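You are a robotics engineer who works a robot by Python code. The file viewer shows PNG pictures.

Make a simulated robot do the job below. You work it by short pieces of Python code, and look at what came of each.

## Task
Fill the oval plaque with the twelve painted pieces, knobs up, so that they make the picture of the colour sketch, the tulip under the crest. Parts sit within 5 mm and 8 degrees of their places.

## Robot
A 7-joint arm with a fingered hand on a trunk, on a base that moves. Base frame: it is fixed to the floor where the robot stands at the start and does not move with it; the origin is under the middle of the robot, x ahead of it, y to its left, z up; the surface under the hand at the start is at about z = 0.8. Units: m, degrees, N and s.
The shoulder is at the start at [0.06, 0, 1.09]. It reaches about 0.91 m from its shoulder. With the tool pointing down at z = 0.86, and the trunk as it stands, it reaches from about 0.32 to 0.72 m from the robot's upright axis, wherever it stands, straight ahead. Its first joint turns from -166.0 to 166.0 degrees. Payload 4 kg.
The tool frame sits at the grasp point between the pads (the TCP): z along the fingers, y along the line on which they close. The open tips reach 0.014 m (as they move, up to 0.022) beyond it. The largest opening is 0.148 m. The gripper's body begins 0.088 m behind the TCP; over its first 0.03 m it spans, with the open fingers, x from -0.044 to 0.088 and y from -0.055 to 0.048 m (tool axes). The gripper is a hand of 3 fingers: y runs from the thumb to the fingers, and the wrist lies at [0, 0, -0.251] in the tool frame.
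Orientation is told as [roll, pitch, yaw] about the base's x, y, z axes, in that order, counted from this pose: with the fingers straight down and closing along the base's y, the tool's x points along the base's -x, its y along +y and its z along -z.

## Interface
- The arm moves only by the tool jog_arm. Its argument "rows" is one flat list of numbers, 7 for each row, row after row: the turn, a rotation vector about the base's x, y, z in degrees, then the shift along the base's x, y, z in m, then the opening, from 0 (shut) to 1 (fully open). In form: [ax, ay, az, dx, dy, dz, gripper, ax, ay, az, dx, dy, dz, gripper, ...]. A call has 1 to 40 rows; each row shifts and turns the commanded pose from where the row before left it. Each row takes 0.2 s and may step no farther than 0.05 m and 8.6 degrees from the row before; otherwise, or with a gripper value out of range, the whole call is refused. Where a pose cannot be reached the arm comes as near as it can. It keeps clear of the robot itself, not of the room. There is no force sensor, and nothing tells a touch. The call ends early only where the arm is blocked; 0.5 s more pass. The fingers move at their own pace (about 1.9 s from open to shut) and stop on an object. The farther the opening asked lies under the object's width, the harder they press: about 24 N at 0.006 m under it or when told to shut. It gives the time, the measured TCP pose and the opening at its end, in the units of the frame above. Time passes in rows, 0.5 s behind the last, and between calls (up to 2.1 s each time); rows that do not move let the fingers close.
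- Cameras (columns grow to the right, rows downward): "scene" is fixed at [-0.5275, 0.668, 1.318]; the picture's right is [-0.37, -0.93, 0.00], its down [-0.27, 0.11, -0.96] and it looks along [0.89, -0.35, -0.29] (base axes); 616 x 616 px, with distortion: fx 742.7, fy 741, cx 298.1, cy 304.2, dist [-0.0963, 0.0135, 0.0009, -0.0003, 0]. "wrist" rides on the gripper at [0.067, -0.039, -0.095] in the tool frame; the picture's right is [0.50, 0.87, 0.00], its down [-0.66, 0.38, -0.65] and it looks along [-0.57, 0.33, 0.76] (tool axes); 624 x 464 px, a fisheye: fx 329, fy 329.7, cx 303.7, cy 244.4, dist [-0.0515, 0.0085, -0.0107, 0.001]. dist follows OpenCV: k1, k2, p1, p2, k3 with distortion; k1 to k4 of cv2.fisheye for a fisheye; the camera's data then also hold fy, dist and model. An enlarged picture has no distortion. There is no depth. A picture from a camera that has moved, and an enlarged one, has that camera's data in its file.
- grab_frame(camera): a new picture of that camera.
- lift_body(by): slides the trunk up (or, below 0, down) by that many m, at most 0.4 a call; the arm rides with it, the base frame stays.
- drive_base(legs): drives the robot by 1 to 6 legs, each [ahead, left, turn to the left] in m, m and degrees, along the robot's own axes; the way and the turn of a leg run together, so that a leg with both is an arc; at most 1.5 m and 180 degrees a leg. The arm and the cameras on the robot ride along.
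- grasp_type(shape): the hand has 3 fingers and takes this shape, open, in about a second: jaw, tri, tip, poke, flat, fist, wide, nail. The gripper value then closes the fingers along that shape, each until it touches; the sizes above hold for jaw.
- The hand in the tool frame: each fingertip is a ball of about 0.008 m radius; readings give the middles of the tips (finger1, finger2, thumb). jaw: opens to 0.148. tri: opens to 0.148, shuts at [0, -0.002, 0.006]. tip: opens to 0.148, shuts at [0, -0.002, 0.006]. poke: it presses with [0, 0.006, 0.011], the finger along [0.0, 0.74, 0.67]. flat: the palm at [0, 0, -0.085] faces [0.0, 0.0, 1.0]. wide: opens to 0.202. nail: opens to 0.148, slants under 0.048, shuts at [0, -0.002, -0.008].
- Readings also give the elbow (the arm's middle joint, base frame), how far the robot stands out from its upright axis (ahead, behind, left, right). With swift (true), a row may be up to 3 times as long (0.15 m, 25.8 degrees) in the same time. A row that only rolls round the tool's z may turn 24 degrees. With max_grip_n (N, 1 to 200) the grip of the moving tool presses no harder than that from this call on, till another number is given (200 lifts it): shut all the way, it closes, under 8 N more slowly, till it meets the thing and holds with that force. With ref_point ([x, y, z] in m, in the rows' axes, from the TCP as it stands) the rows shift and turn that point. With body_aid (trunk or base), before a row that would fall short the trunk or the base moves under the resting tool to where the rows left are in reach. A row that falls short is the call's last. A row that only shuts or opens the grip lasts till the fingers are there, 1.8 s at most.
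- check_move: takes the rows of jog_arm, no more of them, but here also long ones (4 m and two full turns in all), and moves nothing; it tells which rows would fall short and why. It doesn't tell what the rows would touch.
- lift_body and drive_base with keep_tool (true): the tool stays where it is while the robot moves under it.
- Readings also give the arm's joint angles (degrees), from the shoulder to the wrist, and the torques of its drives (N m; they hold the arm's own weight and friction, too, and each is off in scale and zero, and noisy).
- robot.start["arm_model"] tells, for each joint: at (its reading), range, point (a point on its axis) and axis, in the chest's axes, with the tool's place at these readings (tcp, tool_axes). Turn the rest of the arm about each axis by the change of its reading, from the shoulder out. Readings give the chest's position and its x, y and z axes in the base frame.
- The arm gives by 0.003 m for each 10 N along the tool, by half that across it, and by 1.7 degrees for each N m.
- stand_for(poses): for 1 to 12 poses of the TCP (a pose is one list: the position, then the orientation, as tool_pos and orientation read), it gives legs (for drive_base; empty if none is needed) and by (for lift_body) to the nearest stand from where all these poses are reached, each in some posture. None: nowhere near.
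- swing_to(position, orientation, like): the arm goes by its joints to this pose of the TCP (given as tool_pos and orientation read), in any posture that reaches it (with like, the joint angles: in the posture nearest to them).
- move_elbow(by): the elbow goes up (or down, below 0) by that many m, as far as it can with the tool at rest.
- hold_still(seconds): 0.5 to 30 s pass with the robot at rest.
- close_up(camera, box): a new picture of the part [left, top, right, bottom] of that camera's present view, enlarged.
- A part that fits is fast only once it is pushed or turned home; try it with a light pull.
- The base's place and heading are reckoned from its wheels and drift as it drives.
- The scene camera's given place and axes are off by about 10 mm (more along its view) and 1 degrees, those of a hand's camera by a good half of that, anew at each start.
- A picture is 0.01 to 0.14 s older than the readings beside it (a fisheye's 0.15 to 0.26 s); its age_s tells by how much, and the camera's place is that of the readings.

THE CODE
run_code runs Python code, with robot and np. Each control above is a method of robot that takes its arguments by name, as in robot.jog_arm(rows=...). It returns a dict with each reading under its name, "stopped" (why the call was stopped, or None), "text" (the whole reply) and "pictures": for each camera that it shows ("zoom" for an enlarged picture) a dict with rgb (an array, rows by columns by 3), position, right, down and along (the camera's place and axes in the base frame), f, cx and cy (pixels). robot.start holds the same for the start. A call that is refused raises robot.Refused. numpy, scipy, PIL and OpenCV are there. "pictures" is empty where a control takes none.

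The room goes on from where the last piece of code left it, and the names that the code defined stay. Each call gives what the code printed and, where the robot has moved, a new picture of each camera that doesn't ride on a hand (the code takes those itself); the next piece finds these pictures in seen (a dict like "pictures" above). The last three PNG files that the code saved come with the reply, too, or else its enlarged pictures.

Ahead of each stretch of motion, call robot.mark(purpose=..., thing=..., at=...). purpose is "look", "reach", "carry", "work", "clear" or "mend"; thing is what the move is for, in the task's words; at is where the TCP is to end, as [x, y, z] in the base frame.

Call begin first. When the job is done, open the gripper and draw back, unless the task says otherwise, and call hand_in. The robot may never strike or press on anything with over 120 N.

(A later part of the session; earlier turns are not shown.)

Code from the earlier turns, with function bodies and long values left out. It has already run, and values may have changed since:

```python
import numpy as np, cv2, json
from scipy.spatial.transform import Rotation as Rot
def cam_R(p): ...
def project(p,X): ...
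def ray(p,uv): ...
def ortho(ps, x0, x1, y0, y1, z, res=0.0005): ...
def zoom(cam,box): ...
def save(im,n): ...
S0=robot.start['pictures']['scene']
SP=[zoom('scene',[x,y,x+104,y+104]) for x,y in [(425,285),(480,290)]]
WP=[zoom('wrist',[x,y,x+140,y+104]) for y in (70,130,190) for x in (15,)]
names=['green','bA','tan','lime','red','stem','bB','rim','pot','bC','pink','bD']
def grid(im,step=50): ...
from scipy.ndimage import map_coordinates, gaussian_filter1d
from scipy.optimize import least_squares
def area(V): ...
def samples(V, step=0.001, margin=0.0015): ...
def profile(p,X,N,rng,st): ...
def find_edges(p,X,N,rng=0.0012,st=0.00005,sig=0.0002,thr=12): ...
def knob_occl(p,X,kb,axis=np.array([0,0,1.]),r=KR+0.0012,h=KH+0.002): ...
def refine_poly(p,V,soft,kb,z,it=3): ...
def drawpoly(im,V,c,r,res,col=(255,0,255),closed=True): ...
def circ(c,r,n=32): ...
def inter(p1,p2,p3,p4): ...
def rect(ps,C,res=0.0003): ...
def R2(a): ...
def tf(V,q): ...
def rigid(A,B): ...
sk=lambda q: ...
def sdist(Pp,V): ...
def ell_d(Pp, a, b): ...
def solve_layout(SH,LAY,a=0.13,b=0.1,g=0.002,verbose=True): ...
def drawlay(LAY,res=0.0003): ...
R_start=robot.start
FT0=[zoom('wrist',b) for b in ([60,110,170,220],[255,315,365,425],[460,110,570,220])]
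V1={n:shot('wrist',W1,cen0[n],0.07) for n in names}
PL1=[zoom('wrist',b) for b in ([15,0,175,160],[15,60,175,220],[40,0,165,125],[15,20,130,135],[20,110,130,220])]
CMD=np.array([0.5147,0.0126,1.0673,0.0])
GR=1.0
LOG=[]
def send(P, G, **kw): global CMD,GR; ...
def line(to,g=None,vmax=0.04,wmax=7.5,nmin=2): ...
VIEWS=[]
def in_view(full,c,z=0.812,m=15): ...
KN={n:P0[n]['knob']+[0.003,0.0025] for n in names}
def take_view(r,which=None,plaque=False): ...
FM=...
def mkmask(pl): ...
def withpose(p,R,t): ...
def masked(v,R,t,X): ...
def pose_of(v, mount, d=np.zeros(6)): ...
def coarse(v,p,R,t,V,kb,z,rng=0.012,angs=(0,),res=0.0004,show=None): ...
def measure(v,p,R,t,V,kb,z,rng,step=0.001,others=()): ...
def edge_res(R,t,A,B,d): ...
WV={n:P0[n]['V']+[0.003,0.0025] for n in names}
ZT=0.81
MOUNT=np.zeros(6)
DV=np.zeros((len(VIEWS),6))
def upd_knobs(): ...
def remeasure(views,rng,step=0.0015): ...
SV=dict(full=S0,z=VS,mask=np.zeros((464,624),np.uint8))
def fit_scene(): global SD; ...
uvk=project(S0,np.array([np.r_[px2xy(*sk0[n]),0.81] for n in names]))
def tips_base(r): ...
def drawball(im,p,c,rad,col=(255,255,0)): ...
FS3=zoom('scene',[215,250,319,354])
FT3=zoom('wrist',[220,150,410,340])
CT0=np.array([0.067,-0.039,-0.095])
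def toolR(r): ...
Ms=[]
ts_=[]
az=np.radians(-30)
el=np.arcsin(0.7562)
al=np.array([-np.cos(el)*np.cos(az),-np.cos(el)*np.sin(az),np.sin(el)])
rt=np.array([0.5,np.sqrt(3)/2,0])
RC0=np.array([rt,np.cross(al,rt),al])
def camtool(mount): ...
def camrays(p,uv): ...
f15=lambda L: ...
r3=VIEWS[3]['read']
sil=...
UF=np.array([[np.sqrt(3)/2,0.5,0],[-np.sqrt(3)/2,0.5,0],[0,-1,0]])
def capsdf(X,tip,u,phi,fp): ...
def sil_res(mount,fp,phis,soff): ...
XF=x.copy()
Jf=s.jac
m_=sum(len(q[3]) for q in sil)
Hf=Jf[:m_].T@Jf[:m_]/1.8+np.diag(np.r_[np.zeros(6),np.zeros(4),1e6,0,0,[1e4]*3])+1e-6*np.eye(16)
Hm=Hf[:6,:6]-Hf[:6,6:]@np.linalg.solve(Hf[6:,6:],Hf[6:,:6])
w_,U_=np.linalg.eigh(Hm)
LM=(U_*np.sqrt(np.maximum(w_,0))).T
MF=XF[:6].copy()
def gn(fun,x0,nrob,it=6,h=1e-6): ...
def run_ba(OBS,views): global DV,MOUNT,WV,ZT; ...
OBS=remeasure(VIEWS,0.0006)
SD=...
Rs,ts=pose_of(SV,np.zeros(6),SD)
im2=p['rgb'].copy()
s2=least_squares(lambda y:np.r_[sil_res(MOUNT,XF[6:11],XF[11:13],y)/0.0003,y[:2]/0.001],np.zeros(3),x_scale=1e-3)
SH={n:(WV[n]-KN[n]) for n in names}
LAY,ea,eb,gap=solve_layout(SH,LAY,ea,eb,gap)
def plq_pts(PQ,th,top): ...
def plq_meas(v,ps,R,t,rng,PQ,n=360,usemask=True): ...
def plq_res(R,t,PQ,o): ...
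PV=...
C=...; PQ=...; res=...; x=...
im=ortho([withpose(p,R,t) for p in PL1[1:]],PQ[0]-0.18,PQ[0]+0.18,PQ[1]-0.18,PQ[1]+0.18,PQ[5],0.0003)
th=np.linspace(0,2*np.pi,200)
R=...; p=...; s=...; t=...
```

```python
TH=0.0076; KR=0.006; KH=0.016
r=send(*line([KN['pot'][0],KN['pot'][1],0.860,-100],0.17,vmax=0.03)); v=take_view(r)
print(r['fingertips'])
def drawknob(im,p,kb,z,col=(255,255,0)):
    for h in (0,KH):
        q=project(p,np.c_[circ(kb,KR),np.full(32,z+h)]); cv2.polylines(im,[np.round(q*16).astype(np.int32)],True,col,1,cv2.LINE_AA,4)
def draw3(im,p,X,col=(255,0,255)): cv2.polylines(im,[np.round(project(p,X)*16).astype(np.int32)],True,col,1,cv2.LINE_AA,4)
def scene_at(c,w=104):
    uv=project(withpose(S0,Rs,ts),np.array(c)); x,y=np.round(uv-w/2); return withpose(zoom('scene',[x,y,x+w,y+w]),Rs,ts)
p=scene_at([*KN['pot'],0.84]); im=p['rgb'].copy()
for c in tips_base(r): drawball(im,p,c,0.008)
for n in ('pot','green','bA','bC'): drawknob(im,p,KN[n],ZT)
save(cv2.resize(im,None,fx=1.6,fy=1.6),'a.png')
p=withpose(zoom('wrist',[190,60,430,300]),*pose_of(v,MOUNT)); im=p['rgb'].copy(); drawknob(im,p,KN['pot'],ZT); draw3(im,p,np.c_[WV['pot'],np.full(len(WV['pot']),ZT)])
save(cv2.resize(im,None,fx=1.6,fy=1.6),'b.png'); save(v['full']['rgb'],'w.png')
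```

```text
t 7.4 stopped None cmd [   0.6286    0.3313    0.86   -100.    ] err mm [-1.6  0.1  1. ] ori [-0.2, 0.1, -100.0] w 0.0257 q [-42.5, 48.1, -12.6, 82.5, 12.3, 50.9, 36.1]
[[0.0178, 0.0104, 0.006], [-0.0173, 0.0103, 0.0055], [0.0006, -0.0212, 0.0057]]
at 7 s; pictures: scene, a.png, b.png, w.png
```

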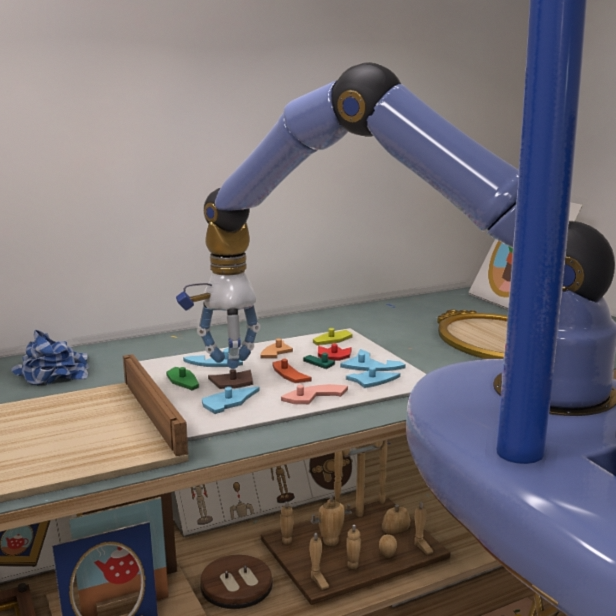

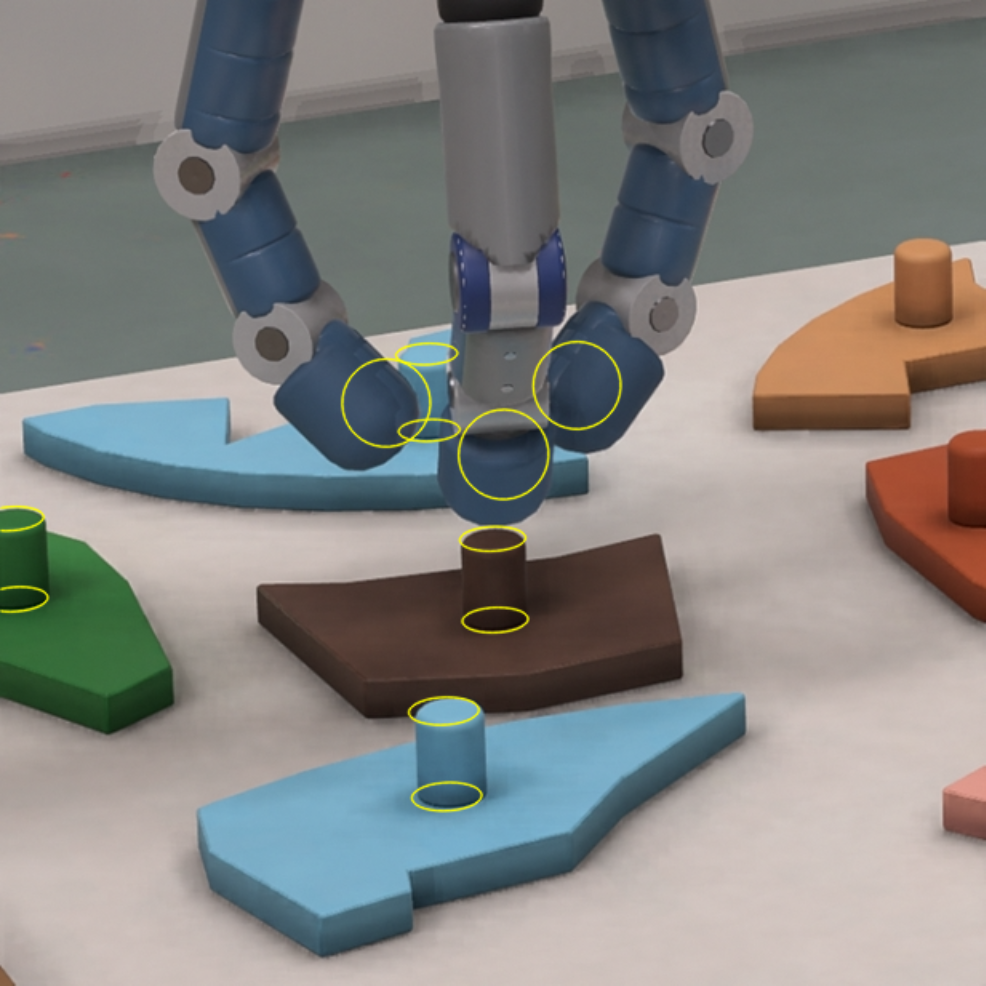

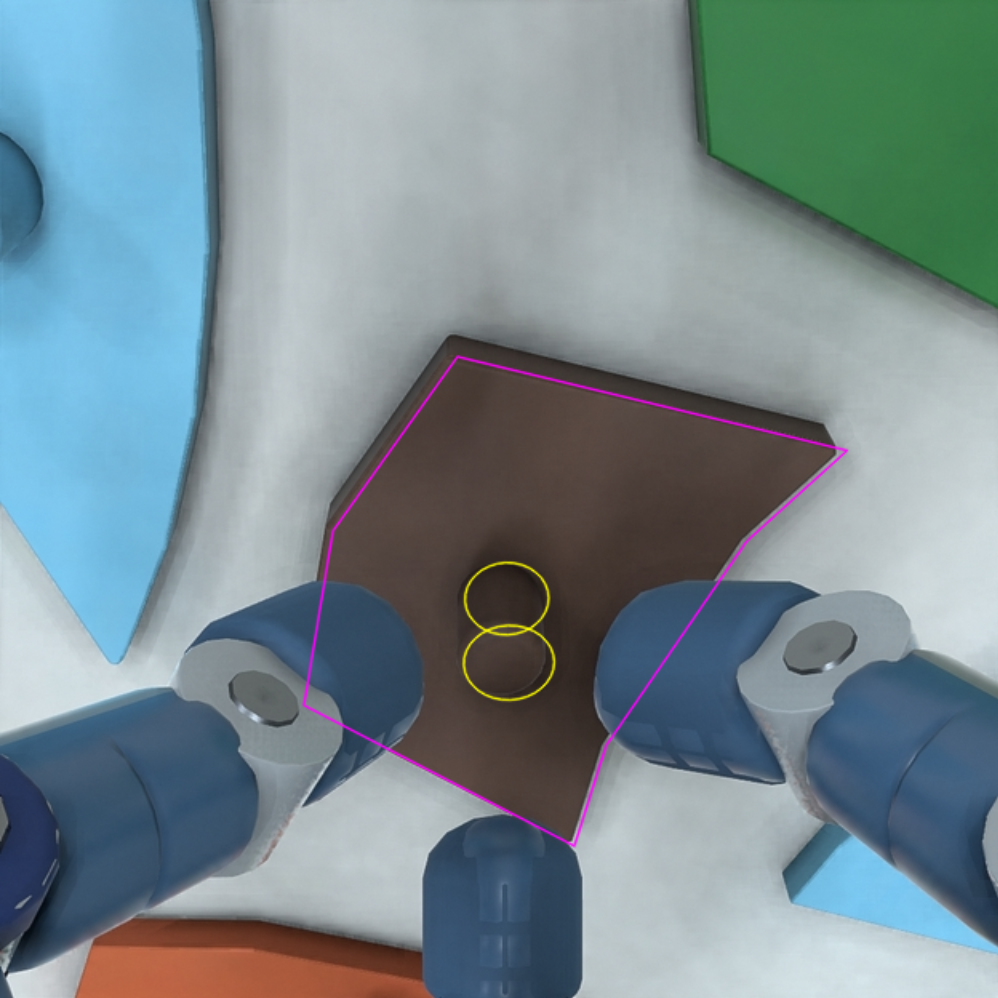

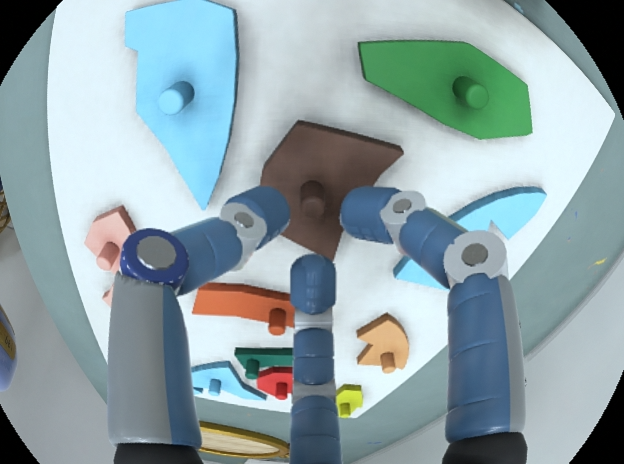

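```python
FM[0.17]=[[(150,464,54),(154,258,42),(242,218,30),(260,212,32)],[(314,464,30),(313,276,27)],[(486,464,52),(475,256,38),(402,206,30),(368,214,32)]]
v['mask']=mkmask(FM[0.17]); DV=np.vstack([DV,np.zeros(6)])
for rng in (0.0015,0.0006):
    OBS=remeasure(VIEWS,rng); run_ba(OBS,VIEWS); upd_knobs()
def tool_from_cam(R,t):
    Rc,tc=camtool(MOUNT); Rt=R.T@Rc; pos=t-Rt@tc
    return pos,Rot.from_matrix(Rt@np.diag([-1,1,-1.])).as_euler('xyz',degrees=True),Rt
for i,w in enumerate(VIEWS):
    pos,ori,_=tool_from_cam(*pose_of(w,MOUNT,DV[i]))
    if w['cmd'] is not None: print(i,'true-cmd',np.round((pos-w['cmd'][:3])*1000,2),np.round(ori-[0,0,w['cmd'][3]],2),'true-read',np.round((pos-w['read']['tool_pos'])*1000,2),np.round(ori-w['read']['orientation'],2))
print(KN['pot'],ZT)
```

```text
n 6825 mad 0.36634018326320295 mount mm [-3.22 -5.3  -2.91] deg [-0.253 -0.418  0.17 ] ZT 0.8145 sd [0.19 0.22 0.5  0.91 1.15 0.98 0.5 ]
   [1.1  2.51 0.56] [ 0.135 -0.044 -0.004]
   [-1.3   0.68  0.09] [ 0.07   0.047 -0.083]
   [ 0.08 -0.12  0.07] [0.003 0.058 0.172]
   [ 0.55 -0.45 -0.46] [0.057 0.087 0.281]
   [ 0.66 -0.13 -0.26] [-0.038  0.048 -0.021]
n 6790 mad 0.33466984318560045 mount mm [-3.23 -5.29 -2.9 ] deg [-0.254 -0.416  0.156] ZT 0.8146 sd [0.19 0.22 0.5  0.91 1.15 0.97 0.5 ]
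   [1.2  2.49 0.57] [ 0.137 -0.039  0.011]
   [-1.26  0.7   0.1 ] [ 0.073  0.051 -0.067]
   [ 0.05 -0.14  0.07] [0.008 0.058 0.189]
   [ 0.51 -0.47 -0.42] [0.058 0.1   0.291]
   [ 0.69 -0.12 -0.32] [-0.059  0.058 -0.033]
1 true-cmd [-0.9   2.23 -0.98] [ 0.1   0.04 -0.02] true-read [-0.9   2.23 -0.98] [ 0.1  -0.06 -0.12]
2 true-cmd [ 0.24  1.15 -0.96] [-0.22  0.16  0.08] true-read [ 0.24  2.75 -0.36] [-0.12  0.06  0.38]
3 true-cmd [-0.12  1.91 -0.55] [-0.31 -0.07  0.17] true-read [ 0.48  0.51 -0.85] [-0.11  0.03  0.37]
4 true-cmd [-0.84  1.95 -1.12] [-0.27 -0.08 -0.01] true-read [ 0.78  1.87 -2.12] [-0.07 -0.18 -0.01]
[0.62805563 0.33142709] 0.8145956542463441
at 7 s; pictures: none, as the robot has not moved
```

```python
ERR=np.array([-0.0008,0.00195,-0.0011])
tgt=np.r_[KN['pot'],ZT+0.0128+0.0057]-ERR
P,G=line([*tgt,-100],vmax=0.012)
r=send(P+[P[-1]]*2,G+[GR,0.0],max_grip_n=12); print(r['fingertips'])
vg=take_view(r,which=['pot','green','bC'])
p=scene_at([*KN['pot'],0.83]); im=p['rgb'].copy()
for n in ('pot',): draw3(im,p,np.c_[WV[n],np.full(len(WV[n]),ZT)])
save(cv2.resize(im,None,fx=1.6,fy=1.6),'a.png')
p=withpose(zoom('wrist',[170,60,450,340]),*pose_of(vg,MOUNT)); im=p['rgb'].copy(); draw3(im,p,np.c_[WV['pot'],np.full(len(WV['pot']),ZT)])
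save(cv2.resize(im,None,fx=1.6,fy=1.6),'b.png'); save(vg['full']['rgb'],'w.png')
```

```text
t 9.8 stopped None cmd [   0.6289    0.3295    0.8342 -100.    ] err mm [-0.9  0.1  0.6] ori [-0.2, 0.1, -99.9] w 0.0077 q [-41.8, 50.7, -12.0, 82.7, 12.7, 48.1, 35.4]
[[0.0098, 0.0063, 0.0058], [-0.0097, 0.0065, 0.0056], [0.0005, -0.0095, 0.0051]]
at 10 s; pictures: scene, a.png, b.png, w.png
```

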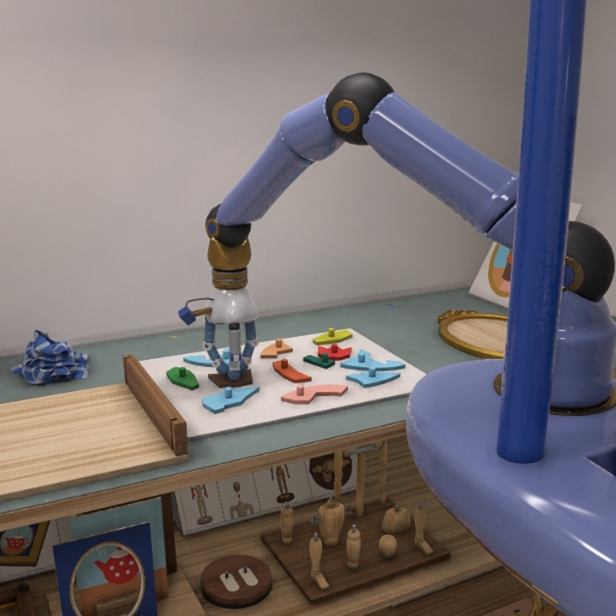

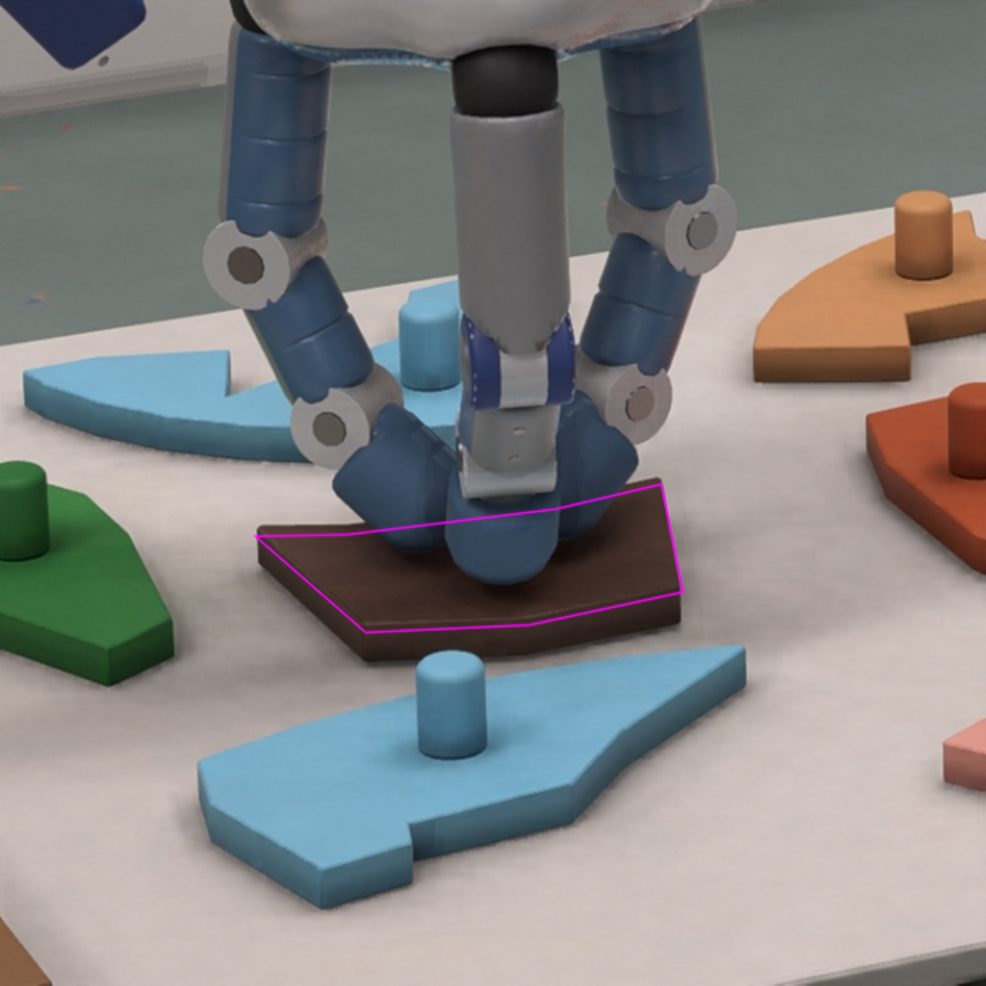

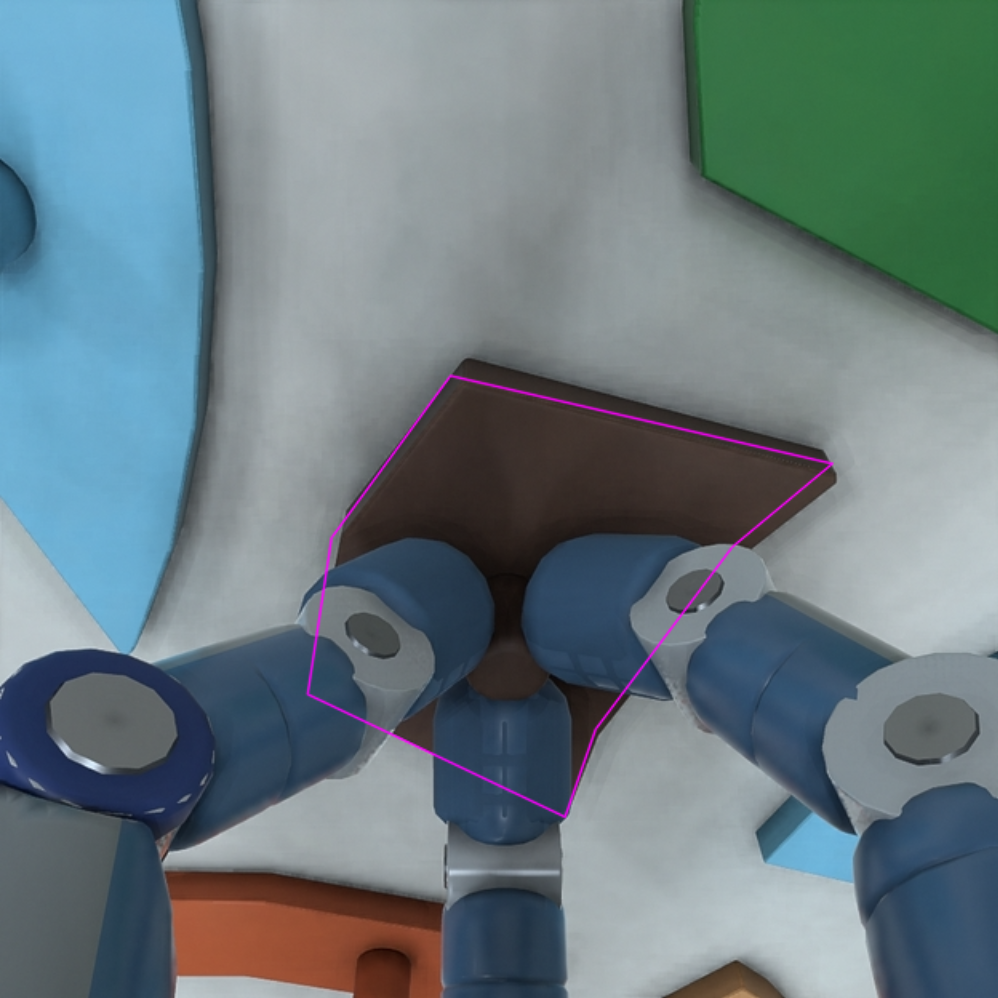

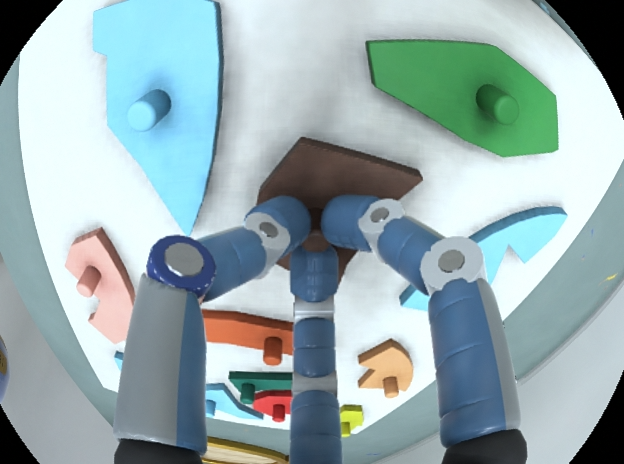

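```python
FM[0.0]=[[(160,464,54),(181,264,40),(266,229,27),(286,219,26)],[(314,464,28),(314,264,25)],[(480,464,50),(452,262,36),(380,216,24),(346,220,28)]]
for n in names: SH[n]=WV[n]-KN[n]
LAY,ea,eb,gap=solve_layout(SH,LAY,ea,eb,gap)
def Rz(a): return Rot.from_rotvec([0,0,a]).as_matrix()
def flat(q,z): return Rz(q[2]),np.array([q[0],q[1],z])
OBJ={n:flat([*KN[n],0],ZT) for n in names}      # pose of each resting piece
PLACED=[]
def prism_occl(t,X,n,pose,grow=0.0015):
    Ro,to=pose; c=(t-to)@Ro; x=(X-to)@Ro; occ=np.zeros(len(X),bool)
    for z in (0,-TH/2,-TH):
        k=(z-x[:,2])/(c[2]-x[:,2]); q=x+(c-x)*k[:,None]
        occ|=(k>1e-4)&(z-x[:,2]>0.0008)&(sdist(q[:,:2],SH[n])[0]<grow)
    return occ
def best_pic(pics,R,t,X):
    # index of the picture that shows each point sharpest
    sc=[]
    for p in pics:
        uv=project(withpose(p,R,t),X); h,w=p['rgb'].shape[:2]; m=np.minimum(np.minimum(uv[:,0],w-1-uv[:,0]),np.minimum(uv[:,1],h-1-uv[:,1]))
        sc.append(np.where(m>14,p['f']+m*0.1,-1))
    sc=np.array(sc); return np.where(sc.max(0)>0,sc.argmax(0),-1)
def edges_pol(p,X,N,rng,st=0.00004,sig=0.00016,thr=7):
    s,pr,ok=profile(p,X,N,rng+0.0009,st); ct=pr[:,:10].mean(1)
    D=np.linalg.norm(pr-ct[:,None],axis=2); g=gaussian_filter1d(D,sig/st,axis=1,order=1,mode='nearest')*(sig/st)*2.5
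    w=np.exp(-0.5*(s/rng)**2)*(np.abs(s)<=rng); loc=np.zeros_like(g,bool); loc[:,1:-1]=(g[:,1:-1]>=g[:,:-2])&(g[:,1:-1]>g[:,2:])
    j=np.argmax(g*w*loc,1); i=np.arange(len(X)); ok&=((g*loc)[i,j]>thr)&(np.abs(s[j])<=rng)
    return s[j],ok,ct
def meas6(v,R,t,n,pose,rng,step=0.001,occl=(),bottom=False):
    Ro,to=pose; V=SH[n]; E,T,X,N=samples(V,step,0.0018); c=(t-to)@Ro
    w=TH*((c[:2]-X)*N).sum(1)/c[2]; out=[]
    for z,sel in ((0,~((w>-0.0001)&(w<0.0009))),(-TH,(w>0.0012)&bottom)):
        if sel.sum()==0: continue
        Xl=np.c_[X[sel],np.full(sel.sum(),z)]; X3=Xl@Ro.T+to; N3=np.c_[N[sel],np.zeros(sel.sum())]@Ro.T; e=E[sel]
        ok=~masked(v,R,t,X3)&~knob_occl(dict(position=t),X3,to,Ro[:,2],h=KH+0.001)
        if z<0: ok&=~prism_occl(t,X3+N3*0.0006,n,pose,0.0)
        for m,pm in occl:
            if m==n: continue
            if np.linalg.norm(pm[1]-to)<0.12: ok&=~knob_occl(dict(position=t),X3,pm[1],pm[0][:,2],h=KH+0.001)
            if np.linalg.norm(pm[1]-to)<0.2: ok&=~prism_occl(t,X3,m,pm)
        k=best_pic(v['pics'],R,t,X3)
        for j in set(k[ok])-{-1}:
            q=ok&(k==j); s,o,ct=edges_pol(withpose(v['pics'][j],R,t),X3[q],N3[q],rng)
            ch=ct/(ct.sum(1,keepdims=True)+1e-6); o&=np.linalg.norm(ch-CHR[n],axis=1)<0.11
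            d=(X3[q]+N3[q]*s[:,None]-t)@R.T; d/=np.linalg.norm(d,axis=1,keepdims=True); eq=e[q][o]
            out.append((np.c_[V[eq],np.full(len(eq),z)],np.c_[V[(eq+1)%len(V)],np.full(len(eq),z)],d[o]))
    if not out: return np.zeros((0,3)),np.zeros((0,3)),np.zeros((0,3))
    return [np.concatenate(q) for q in zip(*out)]
def res6(R,t,pose,o):
    Ro,to=pose; A=o[0]@Ro.T+to; B=o[1]@Ro.T+to
    return edge_res(R,t,A,B,o[2])*np.linalg.norm((A+B)/2-t,axis=1)    # metres
CHR={}
for n in names:
    p=withpose(V1[n],*pose_of(VIEWS[1],MOUNT,DV[1])); E,T,X,N=samples(WV[n],0.002,0.003); uv=np.round(project(p,np.c_[X-N*0.003,np.full(len(X),ZT)])).astype(int).clip(0,623)
    c=np.median(p['rgb'][uv[:,1],uv[:,0]].astype(float),0); CHR[n]=c/c.sum()
GC=np.array([0,0.001,0.0055])   # where the knob's axis passes between the tips, tool frame
def hand_pose(h):
    # h: x,y of the knob axis at the tips, z of the top face, tilt x, tilt y, yaw ; gives piece->tool
    Ro=Rot.from_rotvec([h[3],h[4],0]).as_matrix()@np.diag([-1,1,-1.])@Rz(h[5])
    return Ro,np.array([h[0],h[1],0.0055])-Ro[:,2]*(h[2]-0.0055)
def fit_hand(v,n,h0,verbose=True,search=True):
    R,t=camtool(MOUNT); h=np.array(h0,float); pr=np.array([GC[0],GC[1],0.0168,0,0]); sd=np.array([0.0007,0.0007,0.0015,0.03,0.03])
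    best=None
    for dy in ((0,-2,2,-4,4) if search else (0,)):
        h=np.array(h0,float); h[5]+=np.radians(dy)
        for rng in (0.002,0.0012,0.0007,0.0005):
            o=meas6(v,R,t,n,hand_pose(h),rng,step=0.0007,bottom=True); m=len(o[0])
            h,C,rr=gn(lambda x:np.r_[res6(R,t,hand_pose(x),o)/(0.0001+rng*0.1),(x[:5]-pr)/sd,(x[5]-h0[5])/0.2],h,m)
        sc=np.sum(np.abs(rr[:m])<1)
        if best is None or sc>best[0]: best=(sc,h,C,rr,m,o)
    sc,h,C,rr,m,o=best
    if verbose: print('in hand',n,'n',m,'good',sc,'mad mm',round(np.median(np.abs(rr[:m]))*0.15,3),'xyz',np.round(h[:3]*1000,2),'tilt,yaw',np.round(np.degrees(h[3:]),2),'sd',np.round(np.sqrt(np.diag(C))*[1e3,1e3,1e3,57,57,57],2))
    return h,o
def hand_pics(): return [zoom('wrist',b) for b in ([200,90,430,320],[130,20,330,220],[300,20,500,220],[130,170,330,370],[300,170,500,370])]
def overlay(p,R,t,items,pts=(),k=1.6):
    p=withpose(p,R,t); im=cv2.resize(p['rgb'],None,fx=k,fy=k,interpolation=cv2.INTER_CUBIC)
    f=lambda X:np.round(((project(p,X)+0.5)*k-0.5)*16).astype(np.int32)
    for X,col in items: 
        if ((X-t)@R[2]).min()>0.01: cv2.polylines(im,[f(X)],True,col,1,cv2.LINE_AA,4)
    for d in pts:
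        for q in f(t+d@R): cv2.circle(im,tuple(int(a) for a in q),16,(255,255,0),-1,cv2.LINE_AA,4)
    return im
def outline(n,pose,z=0): return np.c_[SH[n],np.full(len(SH[n]),z)]@pose[0].T+pose[1]
vg['mask']=mkmask(FM[0.0]); vg['pics']=hand_pics()
H,o=fit_hand(vg,'pot',[0,0.001,0.0168,0,0,np.radians(100)])
R,t=camtool(MOUNT); save(overlay(vg['pics'][0],R,t,[(outline('pot',hand_pose(H)),(255,0,255))],[o[2]]),'a.png')
```

```text
a,b,g 0.12882582065844236 0.09891428851764536 0.0013612972811836012 rms 0.13179332120072942 1.2057611236150854
in hand pot n 232 good 204 mad mm 0.028 xyz [-0.16  0.29 18.57] tilt,yaw [-1.17  0.77 98.98] sd [0.13 0.1  0.32 0.43 0.33 0.17]
at 10 s; pictures: a.png
```

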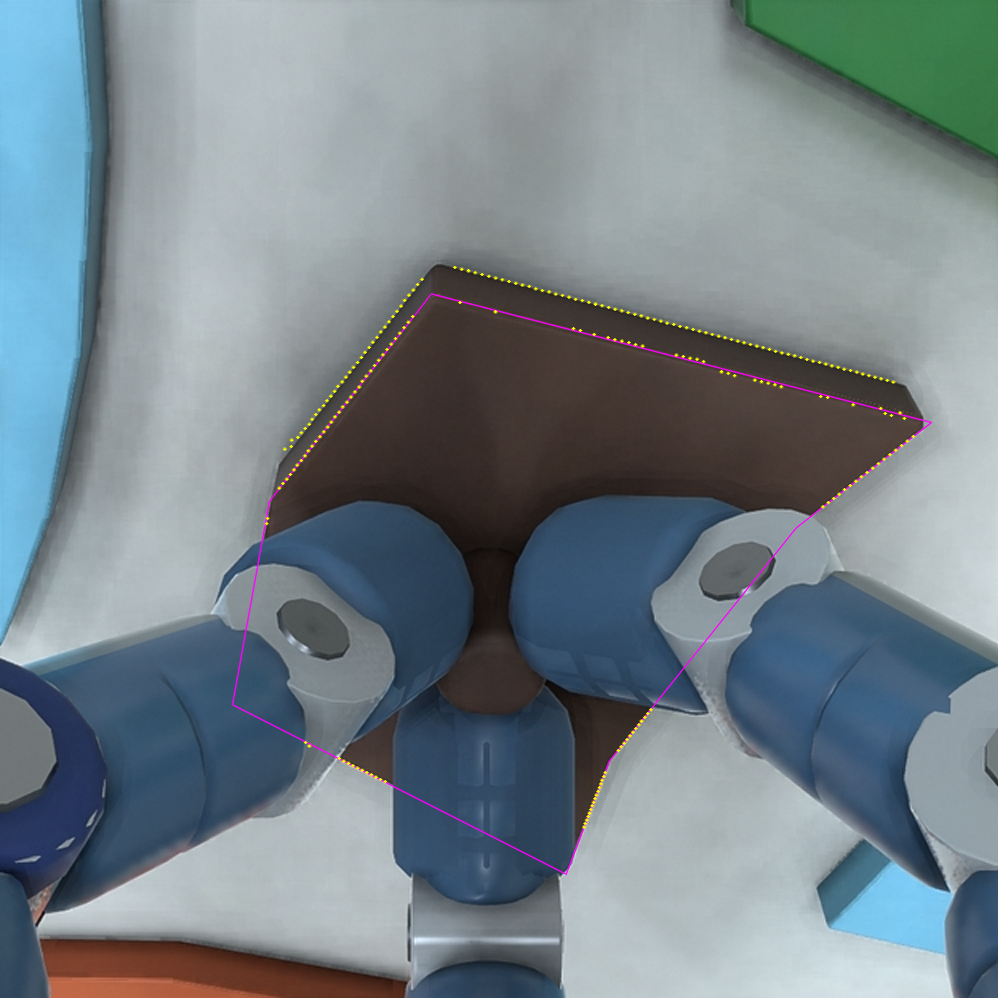

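```python
def cam_from_tool(x):
    Rt=Rot.from_euler('xyz',x[3:]).as_matrix()@np.diag([-1,1,-1.]); Rc,tc=camtool(MOUNT); return Rc@Rt.T,x[:3]+Rt@tc
def toolRx(x): return Rot.from_euler('xyz',x[3:]).as_matrix()@np.diag([-1,1,-1.])
def held_world(x,h):
    Ro,to=hand_pose(h); Rt=toolRx(x); return Rt@Ro,x[:3]+Rt@to
def prior_tool(v):
    ori=np.array(v['read']['orientation']); ori2=tool_from_cam(*pose_of(v,MOUNT))[1]; o=(ori+ori2)/2
    return np.r_[v['cmd'][:3]+ERR,np.radians([o[0],o[1],v['cmd'][3]])]
def localize(v,objs,held=None,verbose=True,rngs=(0.003,0.0015,0.0007,0.0005),x0=None):
    xp=prior_tool(v); x=xp.copy() if x0 is None else x0.copy(); sd=np.r_[[0.0012]*3,np.radians([0.12,0.12,0.25])]
    for rng in rngs:
        R,t=cam_from_tool(x); oc=[(m,OBJ[m]) for m in OBJ if held is None or m!=held[0]]+([(held[0],held_world(x,held[1]))] if held else [])
        O={n:meas6(v,R,t,n,OBJ[n],rng,step=0.0015,occl=oc) for n in objs}; O={n:o for n,o in O.items() if len(o[0])>5}; m=sum(len(o[0]) for o in O.values())
        def f(y):
            R,t=cam_from_tool(y); return np.r_[np.concatenate([res6(R,t,OBJ[n],o) for n,o in O.items()])/(0.0001+rng*0.1),(y-xp)/sd]
        x,C,rr=gn(f,x,m)
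    if verbose: print('hand at',np.round(x[:3],4),np.round(np.degrees(x[3:]),2),'true-cmd',np.round((x[:3]-v['cmd'][:3])*1000,2),'n',{n:len(o[0]) for n,o in O.items()},'mad',round(np.median(np.abs(rr[:m]))*0.15,3))
    return x
def wide_pics(): return [zoom('wrist',b) for b in ([60,10,260,210],[360,10,560,210],[50,170,250,370],[380,170,580,370])]
vg['pics']+=wide_pics()
xg=localize(vg,['bC','green','bA','pink','rim','tan'],('pot',H))
Ro,to=held_world(xg,H); print('pot now',np.round(to,4),np.round(Rot.from_matrix(Ro).as_euler('xyz',degrees=True),2),'was',OBJ['pot'][1])
sv=dict(full=S0,mask=np.zeros((464,624),np.uint8),pics=[scene_at([*KN['pot'],0.82])])
for n in ('pot','bC','green'):
    y=np.zeros(6)
    for rng in (0.004,0.002,0.001):
        pose=lambda y:(Rot.from_rotvec(y[3:]).as_matrix()@OBJ[n][0],OBJ[n][1]+y[:3])
        o=meas6(sv,Rs,ts,n,pose(y),rng,bottom=True); y,C,rr=gn(lambda y:np.r_[res6(Rs,ts,pose(y),o)/0.0002,y[:2]/0.0007,y[2]/0.003,y[3:]/0.03],y,len(o[0]))
    print(n,len(o[0]),np.round(y[:3]*1000,2),np.round(np.degrees(y[3:]),2))
```

```text
hand at [0.6295 0.3308 0.8339] [ -0.12   0.11 -99.85] true-cmd [ 0.63  1.37 -0.3 ] n {'bC': 122, 'green': 104, 'bA': 106, 'pink': 119, 'rim': 44, 'tan': 100} mad 0.066
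pot now [0.63   0.3308 0.8153] [ 0.71 -1.18 -0.88] was [0.62805563 0.33142709 0.81459565]
pot 216 [0.15 0.04 1.11] [ 1.27 -0.56 -0.33]
bC 365 [ 0.04  0.22 -0.08] [-0.11 -0.3  -0.24]
green 131 [-0.01 -0.02 -0.2 ] [-0.55  0.22  0.17]
at 10 s; pictures: 209_zoom.png, 210_zoom.png, 211_zoom.png
```

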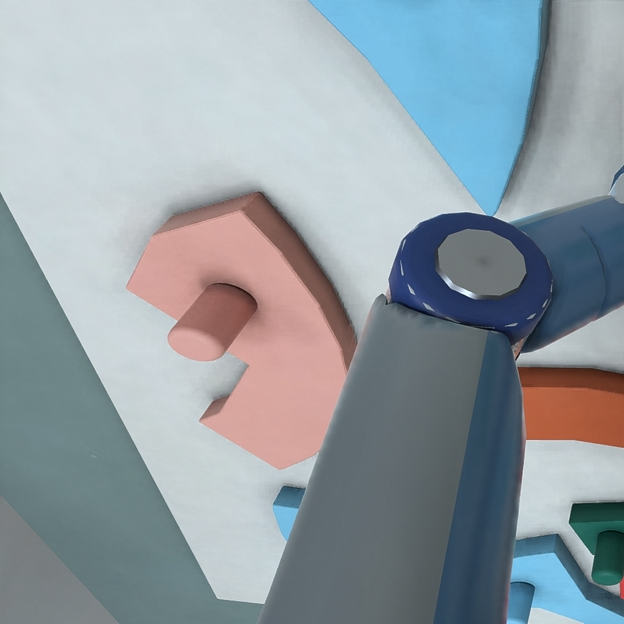

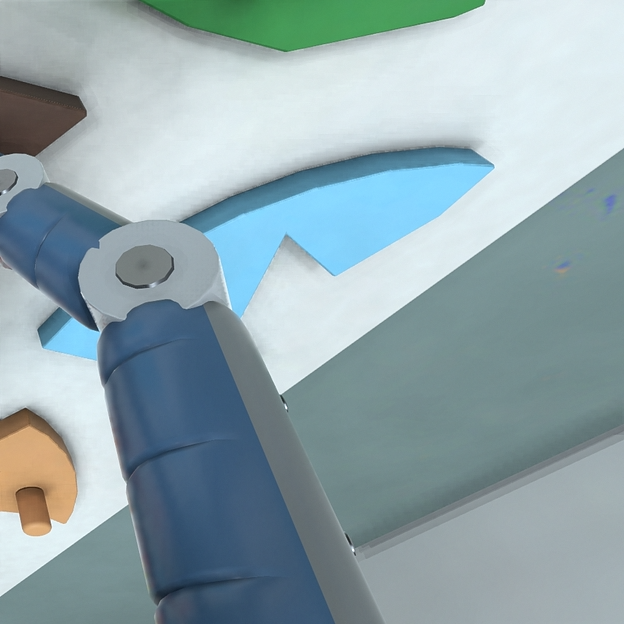

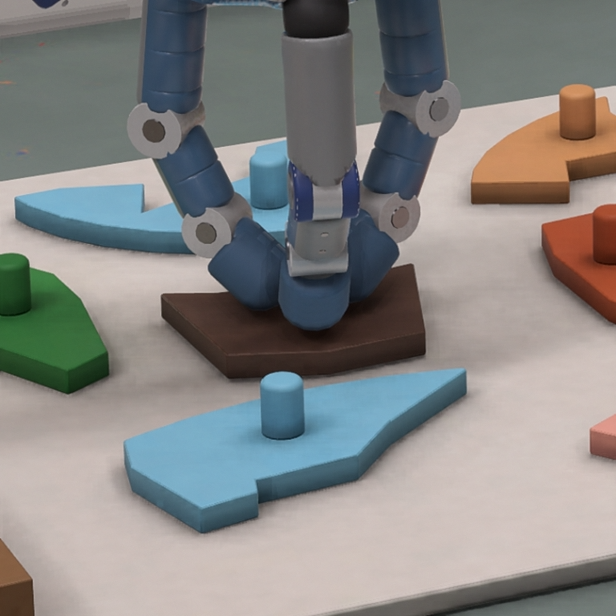

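```python
def trap(n,ramp=4):
    t=(np.arange(n)+0.5); k=min(ramp,n/2); w=np.minimum(1,np.minimum(t,n-t)/k); w=0.5-0.5*np.cos(np.pi*w); return np.r_[0,np.cumsum(w)/w.sum()]
def arc(to,zp,g=None,vmax=0.044,wmax=8.0,nup=4,ndn=4,lead=2,tail=2,g0=None):
    to=np.asarray(to,float); d=to-CMD; g=GR if g is None else g
    for nt in range(4,40):
        s=trap(nt); m=np.diff(s).max()
        if m*np.linalg.norm(d[:2])<=vmax and m*abs(d[3])<=wmax: break
    n=lead+nt+tail; S=np.r_[np.zeros(lead),s,np.ones(tail)]; t=np.arange(n+1)
    sm=lambda u:0.5-0.5*np.cos(np.pi*np.clip(u,0,1))
    z=CMD[2]+(zp-CMD[2])*sm(t/nup)-(zp-to[2])*sm((t-(n-ndn))/ndn)
    P=[np.r_[CMD[:2]+d[:2]*S[i],z[i],CMD[3]+d[3]*S[i]] for i in range(1,n+1)]
    return P,[GR+(g-GR)*min(1,2*S[i]) for i in range(1,n+1)]
def target(n): return np.r_[tf(LAY[n][:2],PQ),LAY[n][2]+PQ[2]]
def wrap(a,near): return near+(a-near+180)%360-180
def tool_for(q,ztop,h,near,tilt=(0,0)):
    psi=wrap(np.degrees(q[2]-h[5]),near); x=np.r_[0,0,0,tilt[0],tilt[1],np.radians(psi)]; Ro,to=held_world(x,h)
    mid=to-Ro[:,2]*TH/2
    return np.r_[q[0]-mid[0],q[1]-mid[1],ztop-to[2],psi]
def clearance(P,held=None,h=None,skip=()):
    # least gap (m) between the held piece / the fingertips and the resting pieces and knobs along the rows
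    pts=[CMD.copy()]+list(P); worst=(9,None)
    for i in range(len(P)):
        for k in (0.25,0.5,0.75,1):
            c=pts[i]*(1-k)+pts[i+1]*k; x=np.r_[c[:3]+ERR,0,0,np.radians(c[3])]
            Rt=toolRx(x); tips=x[:3]+(UF*(0.013 if held else 0.024)+[0,0,0.007])@Rt.T
            if held: Ro,to=held_world(x,h); W=outline(held,(Ro,to),-TH); zb=W[:,2].min()
            for m,(Rm,tm) in OBJ.items():
                if m==held or m in skip or np.linalg.norm(tm[:2]-x[:2])>0.17: continue
                dk=np.hypot(np.maximum(np.linalg.norm(tips[:,:2]-tm[:2],axis=1)-KR,0),np.maximum(tips[:,2]-tm[2]-KH,0)).min()-0.0115
                if dk<worst[0]: worst=(round(dk,4),('finger-knob',m,i))
                if held:
                    dk=np.hypot(max(sdist(tm[None,:2],W[:,:2])[0][0]-KR,0),max(zb-tm[2]-KH,0))
                    if dk<worst[0]: worst=(round(dk,4),('piece-knob',m,i))
    return worst
ERR=np.array([0.0,0.0015,-0.0007])
q=target('pot'); T=tool_for(q,0.8465,H,-90); T[:3]-=ERR; print(q,T)
P,G=arc(T,0.885); print(len(P),clearance(P,'pot',H))
robot.mark(purpose='carry',thing='brown pot piece',at=[float(T[0]),float(T[1]),0.831])
r=send(P,G); print(r['fingertips'])
def view(r,state,wide=True):
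    v=dict(full=robot.grab_frame(camera='wrist')['pictures']['wrist'],read={k:x for k,x in r.items() if k not in('pictures','text')},cmd=CMD.copy(),mask=mkmask(FM[state]))
    v['pics']=hand_pics()+(wide_pics()+[zoom('wrist',[215,0,415,200])] if wide else []); return v
vh=view(r,0.0); save(vh['full']['rgb'],'w.png')
H1,o=fit_hand(vh,'pot',H)
R,t=camtool(MOUNT); save(overlay(vh['pics'][0],R,t,[(outline('pot',hand_pose(H1)),(255,0,255))],[o[2]]),'a.png')
```

```text
[ 0.57464628 -0.2548643   0.13723863] [  0.57400569  -0.25642308   0.86576901 -91.11676411]
22 (np.float64(0.0267), ('piece-knob', 'rim', 5))
t 14.6 stopped None cmd [  0.574   -0.2564   0.8658 -91.1168] err mm [-0.2 -1.6 -1.4] ori [-0.2, 0.0, -91.3] w 0.0 q [24.4, 39.9, -14.8, 98.3, 13.5, 43.7, -44.4]
[[0.0055, 0.0041, 0.0058], [-0.0064, 0.004, 0.0055], [0.0004, -0.0055, 0.0058]]
in hand pot n 71 good 34 mad mm 0.155 xyz [-0.29  0.96 16.51] tilt,yaw [ 0.23 -0.39 95.07] sd [0.26 0.44 0.75 1.09 0.72 0.53]
at 15 s; pictures: scene, w.png, a.png
```

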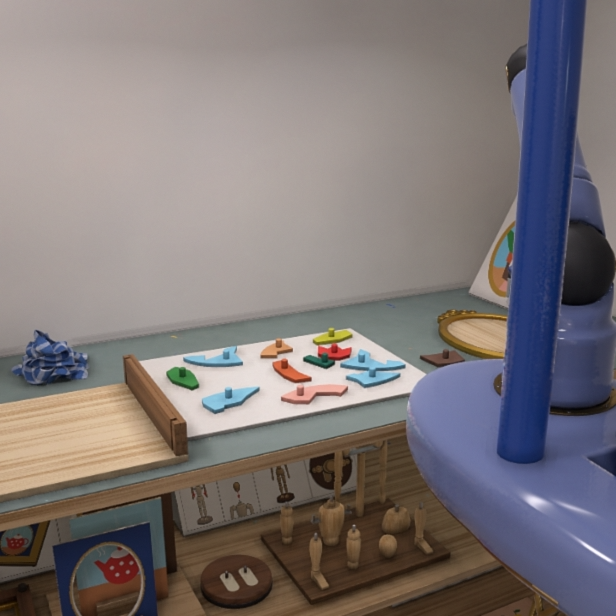

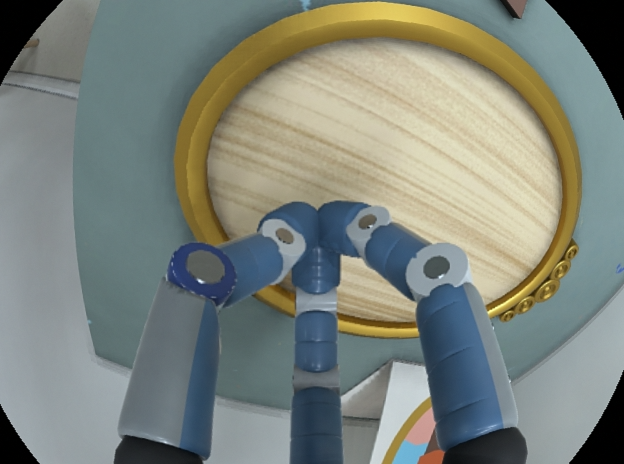

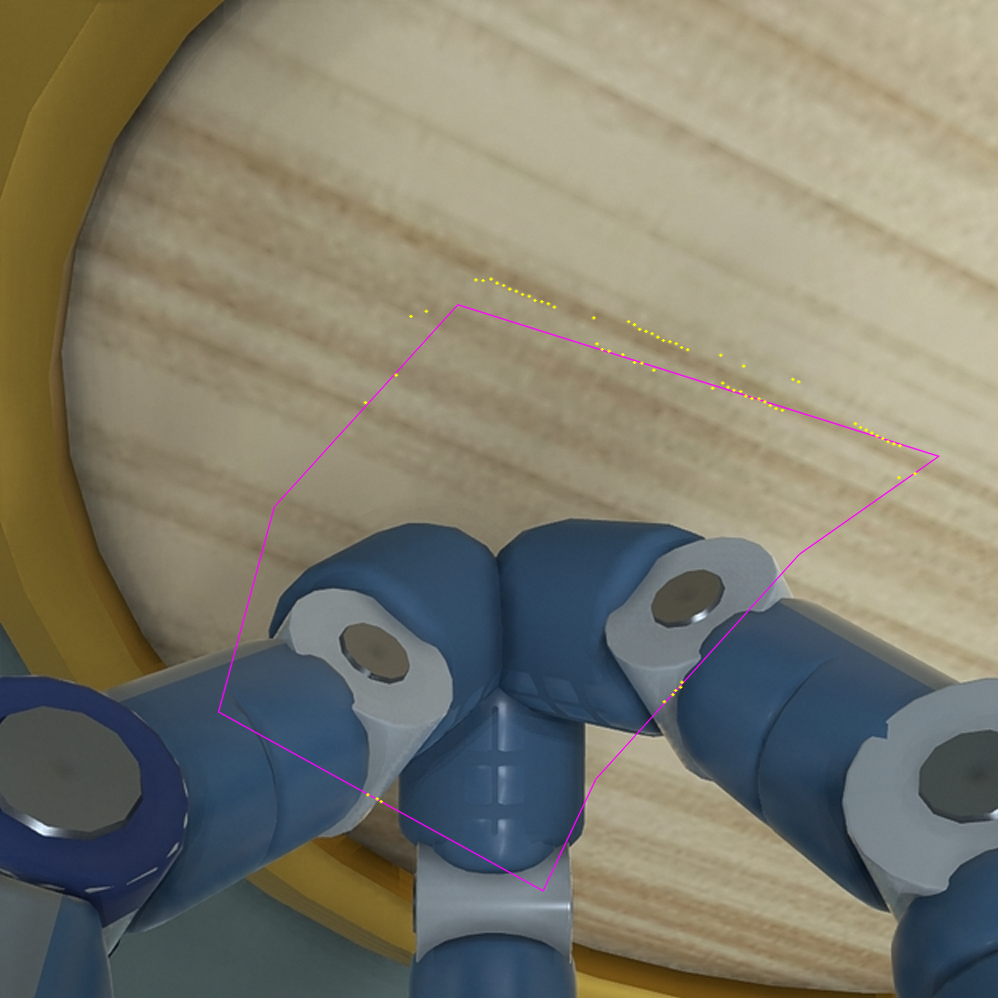

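```python
for c,g,rd in LOG: print(g,rd['grip_width'],rd['fingertips'])
sp=scene_at([0.63,-0.07,0.81]); save(cv2.resize(sp['rgb'],None,fx=1.5,fy=1.5),'a.png')
SZ2=[scene_at([*KN[n],0.81]) for n in names]
im=ortho(SZ2+[sp],0.45,0.85,-0.2,0.5,ZT,0.0005)
for n in names:
    if n!='pot':
        q=np.stack([(0.5-WV[n][:,1])/0.0005,(0.85-WV[n][:,0])/0.0005],-1); cv2.polylines(im,[np.round(q*16).astype(np.int32)],True,(255,0,255),1,cv2.LINE_AA,4)
save(im,'b.png')
vh['pics']+= [zoom('wrist',b) for b in ([420,0,570,150],[440,130,600,290],[160,60,300,200])]
save(np.hstack([p['rgb'] for p in vh['pics'][-3:]]),'c.png')
```

```text
0.5 0.071 [[0.0361, 0.0199, 0.0052], [-0.0355, 0.0201, 0.0049], [-0.0005, -0.0454, 0.0059]]
0.21999999999999997 0.0318 [[0.0181, 0.0111, 0.0047], [-0.0182, 0.0103, 0.0046], [-0.0002, -0.0228, 0.0048]]
0.17 0.0257 [[0.0178, 0.0104, 0.006], [-0.0173, 0.0103, 0.0055], [0.0006, -0.0212, 0.0057]]
0.0 0.0077 [[0.0098, 0.0063, 0.0058], [-0.0097, 0.0065, 0.0056], [0.0005, -0.0095, 0.0051]]
0.0 0.0 [[0.0055, 0.0041, 0.0058], [-0.0064, 0.004, 0.0055], [0.0004, -0.0055, 0.0058]]
at 15 s; pictures: a.png, b.png, c.png
```

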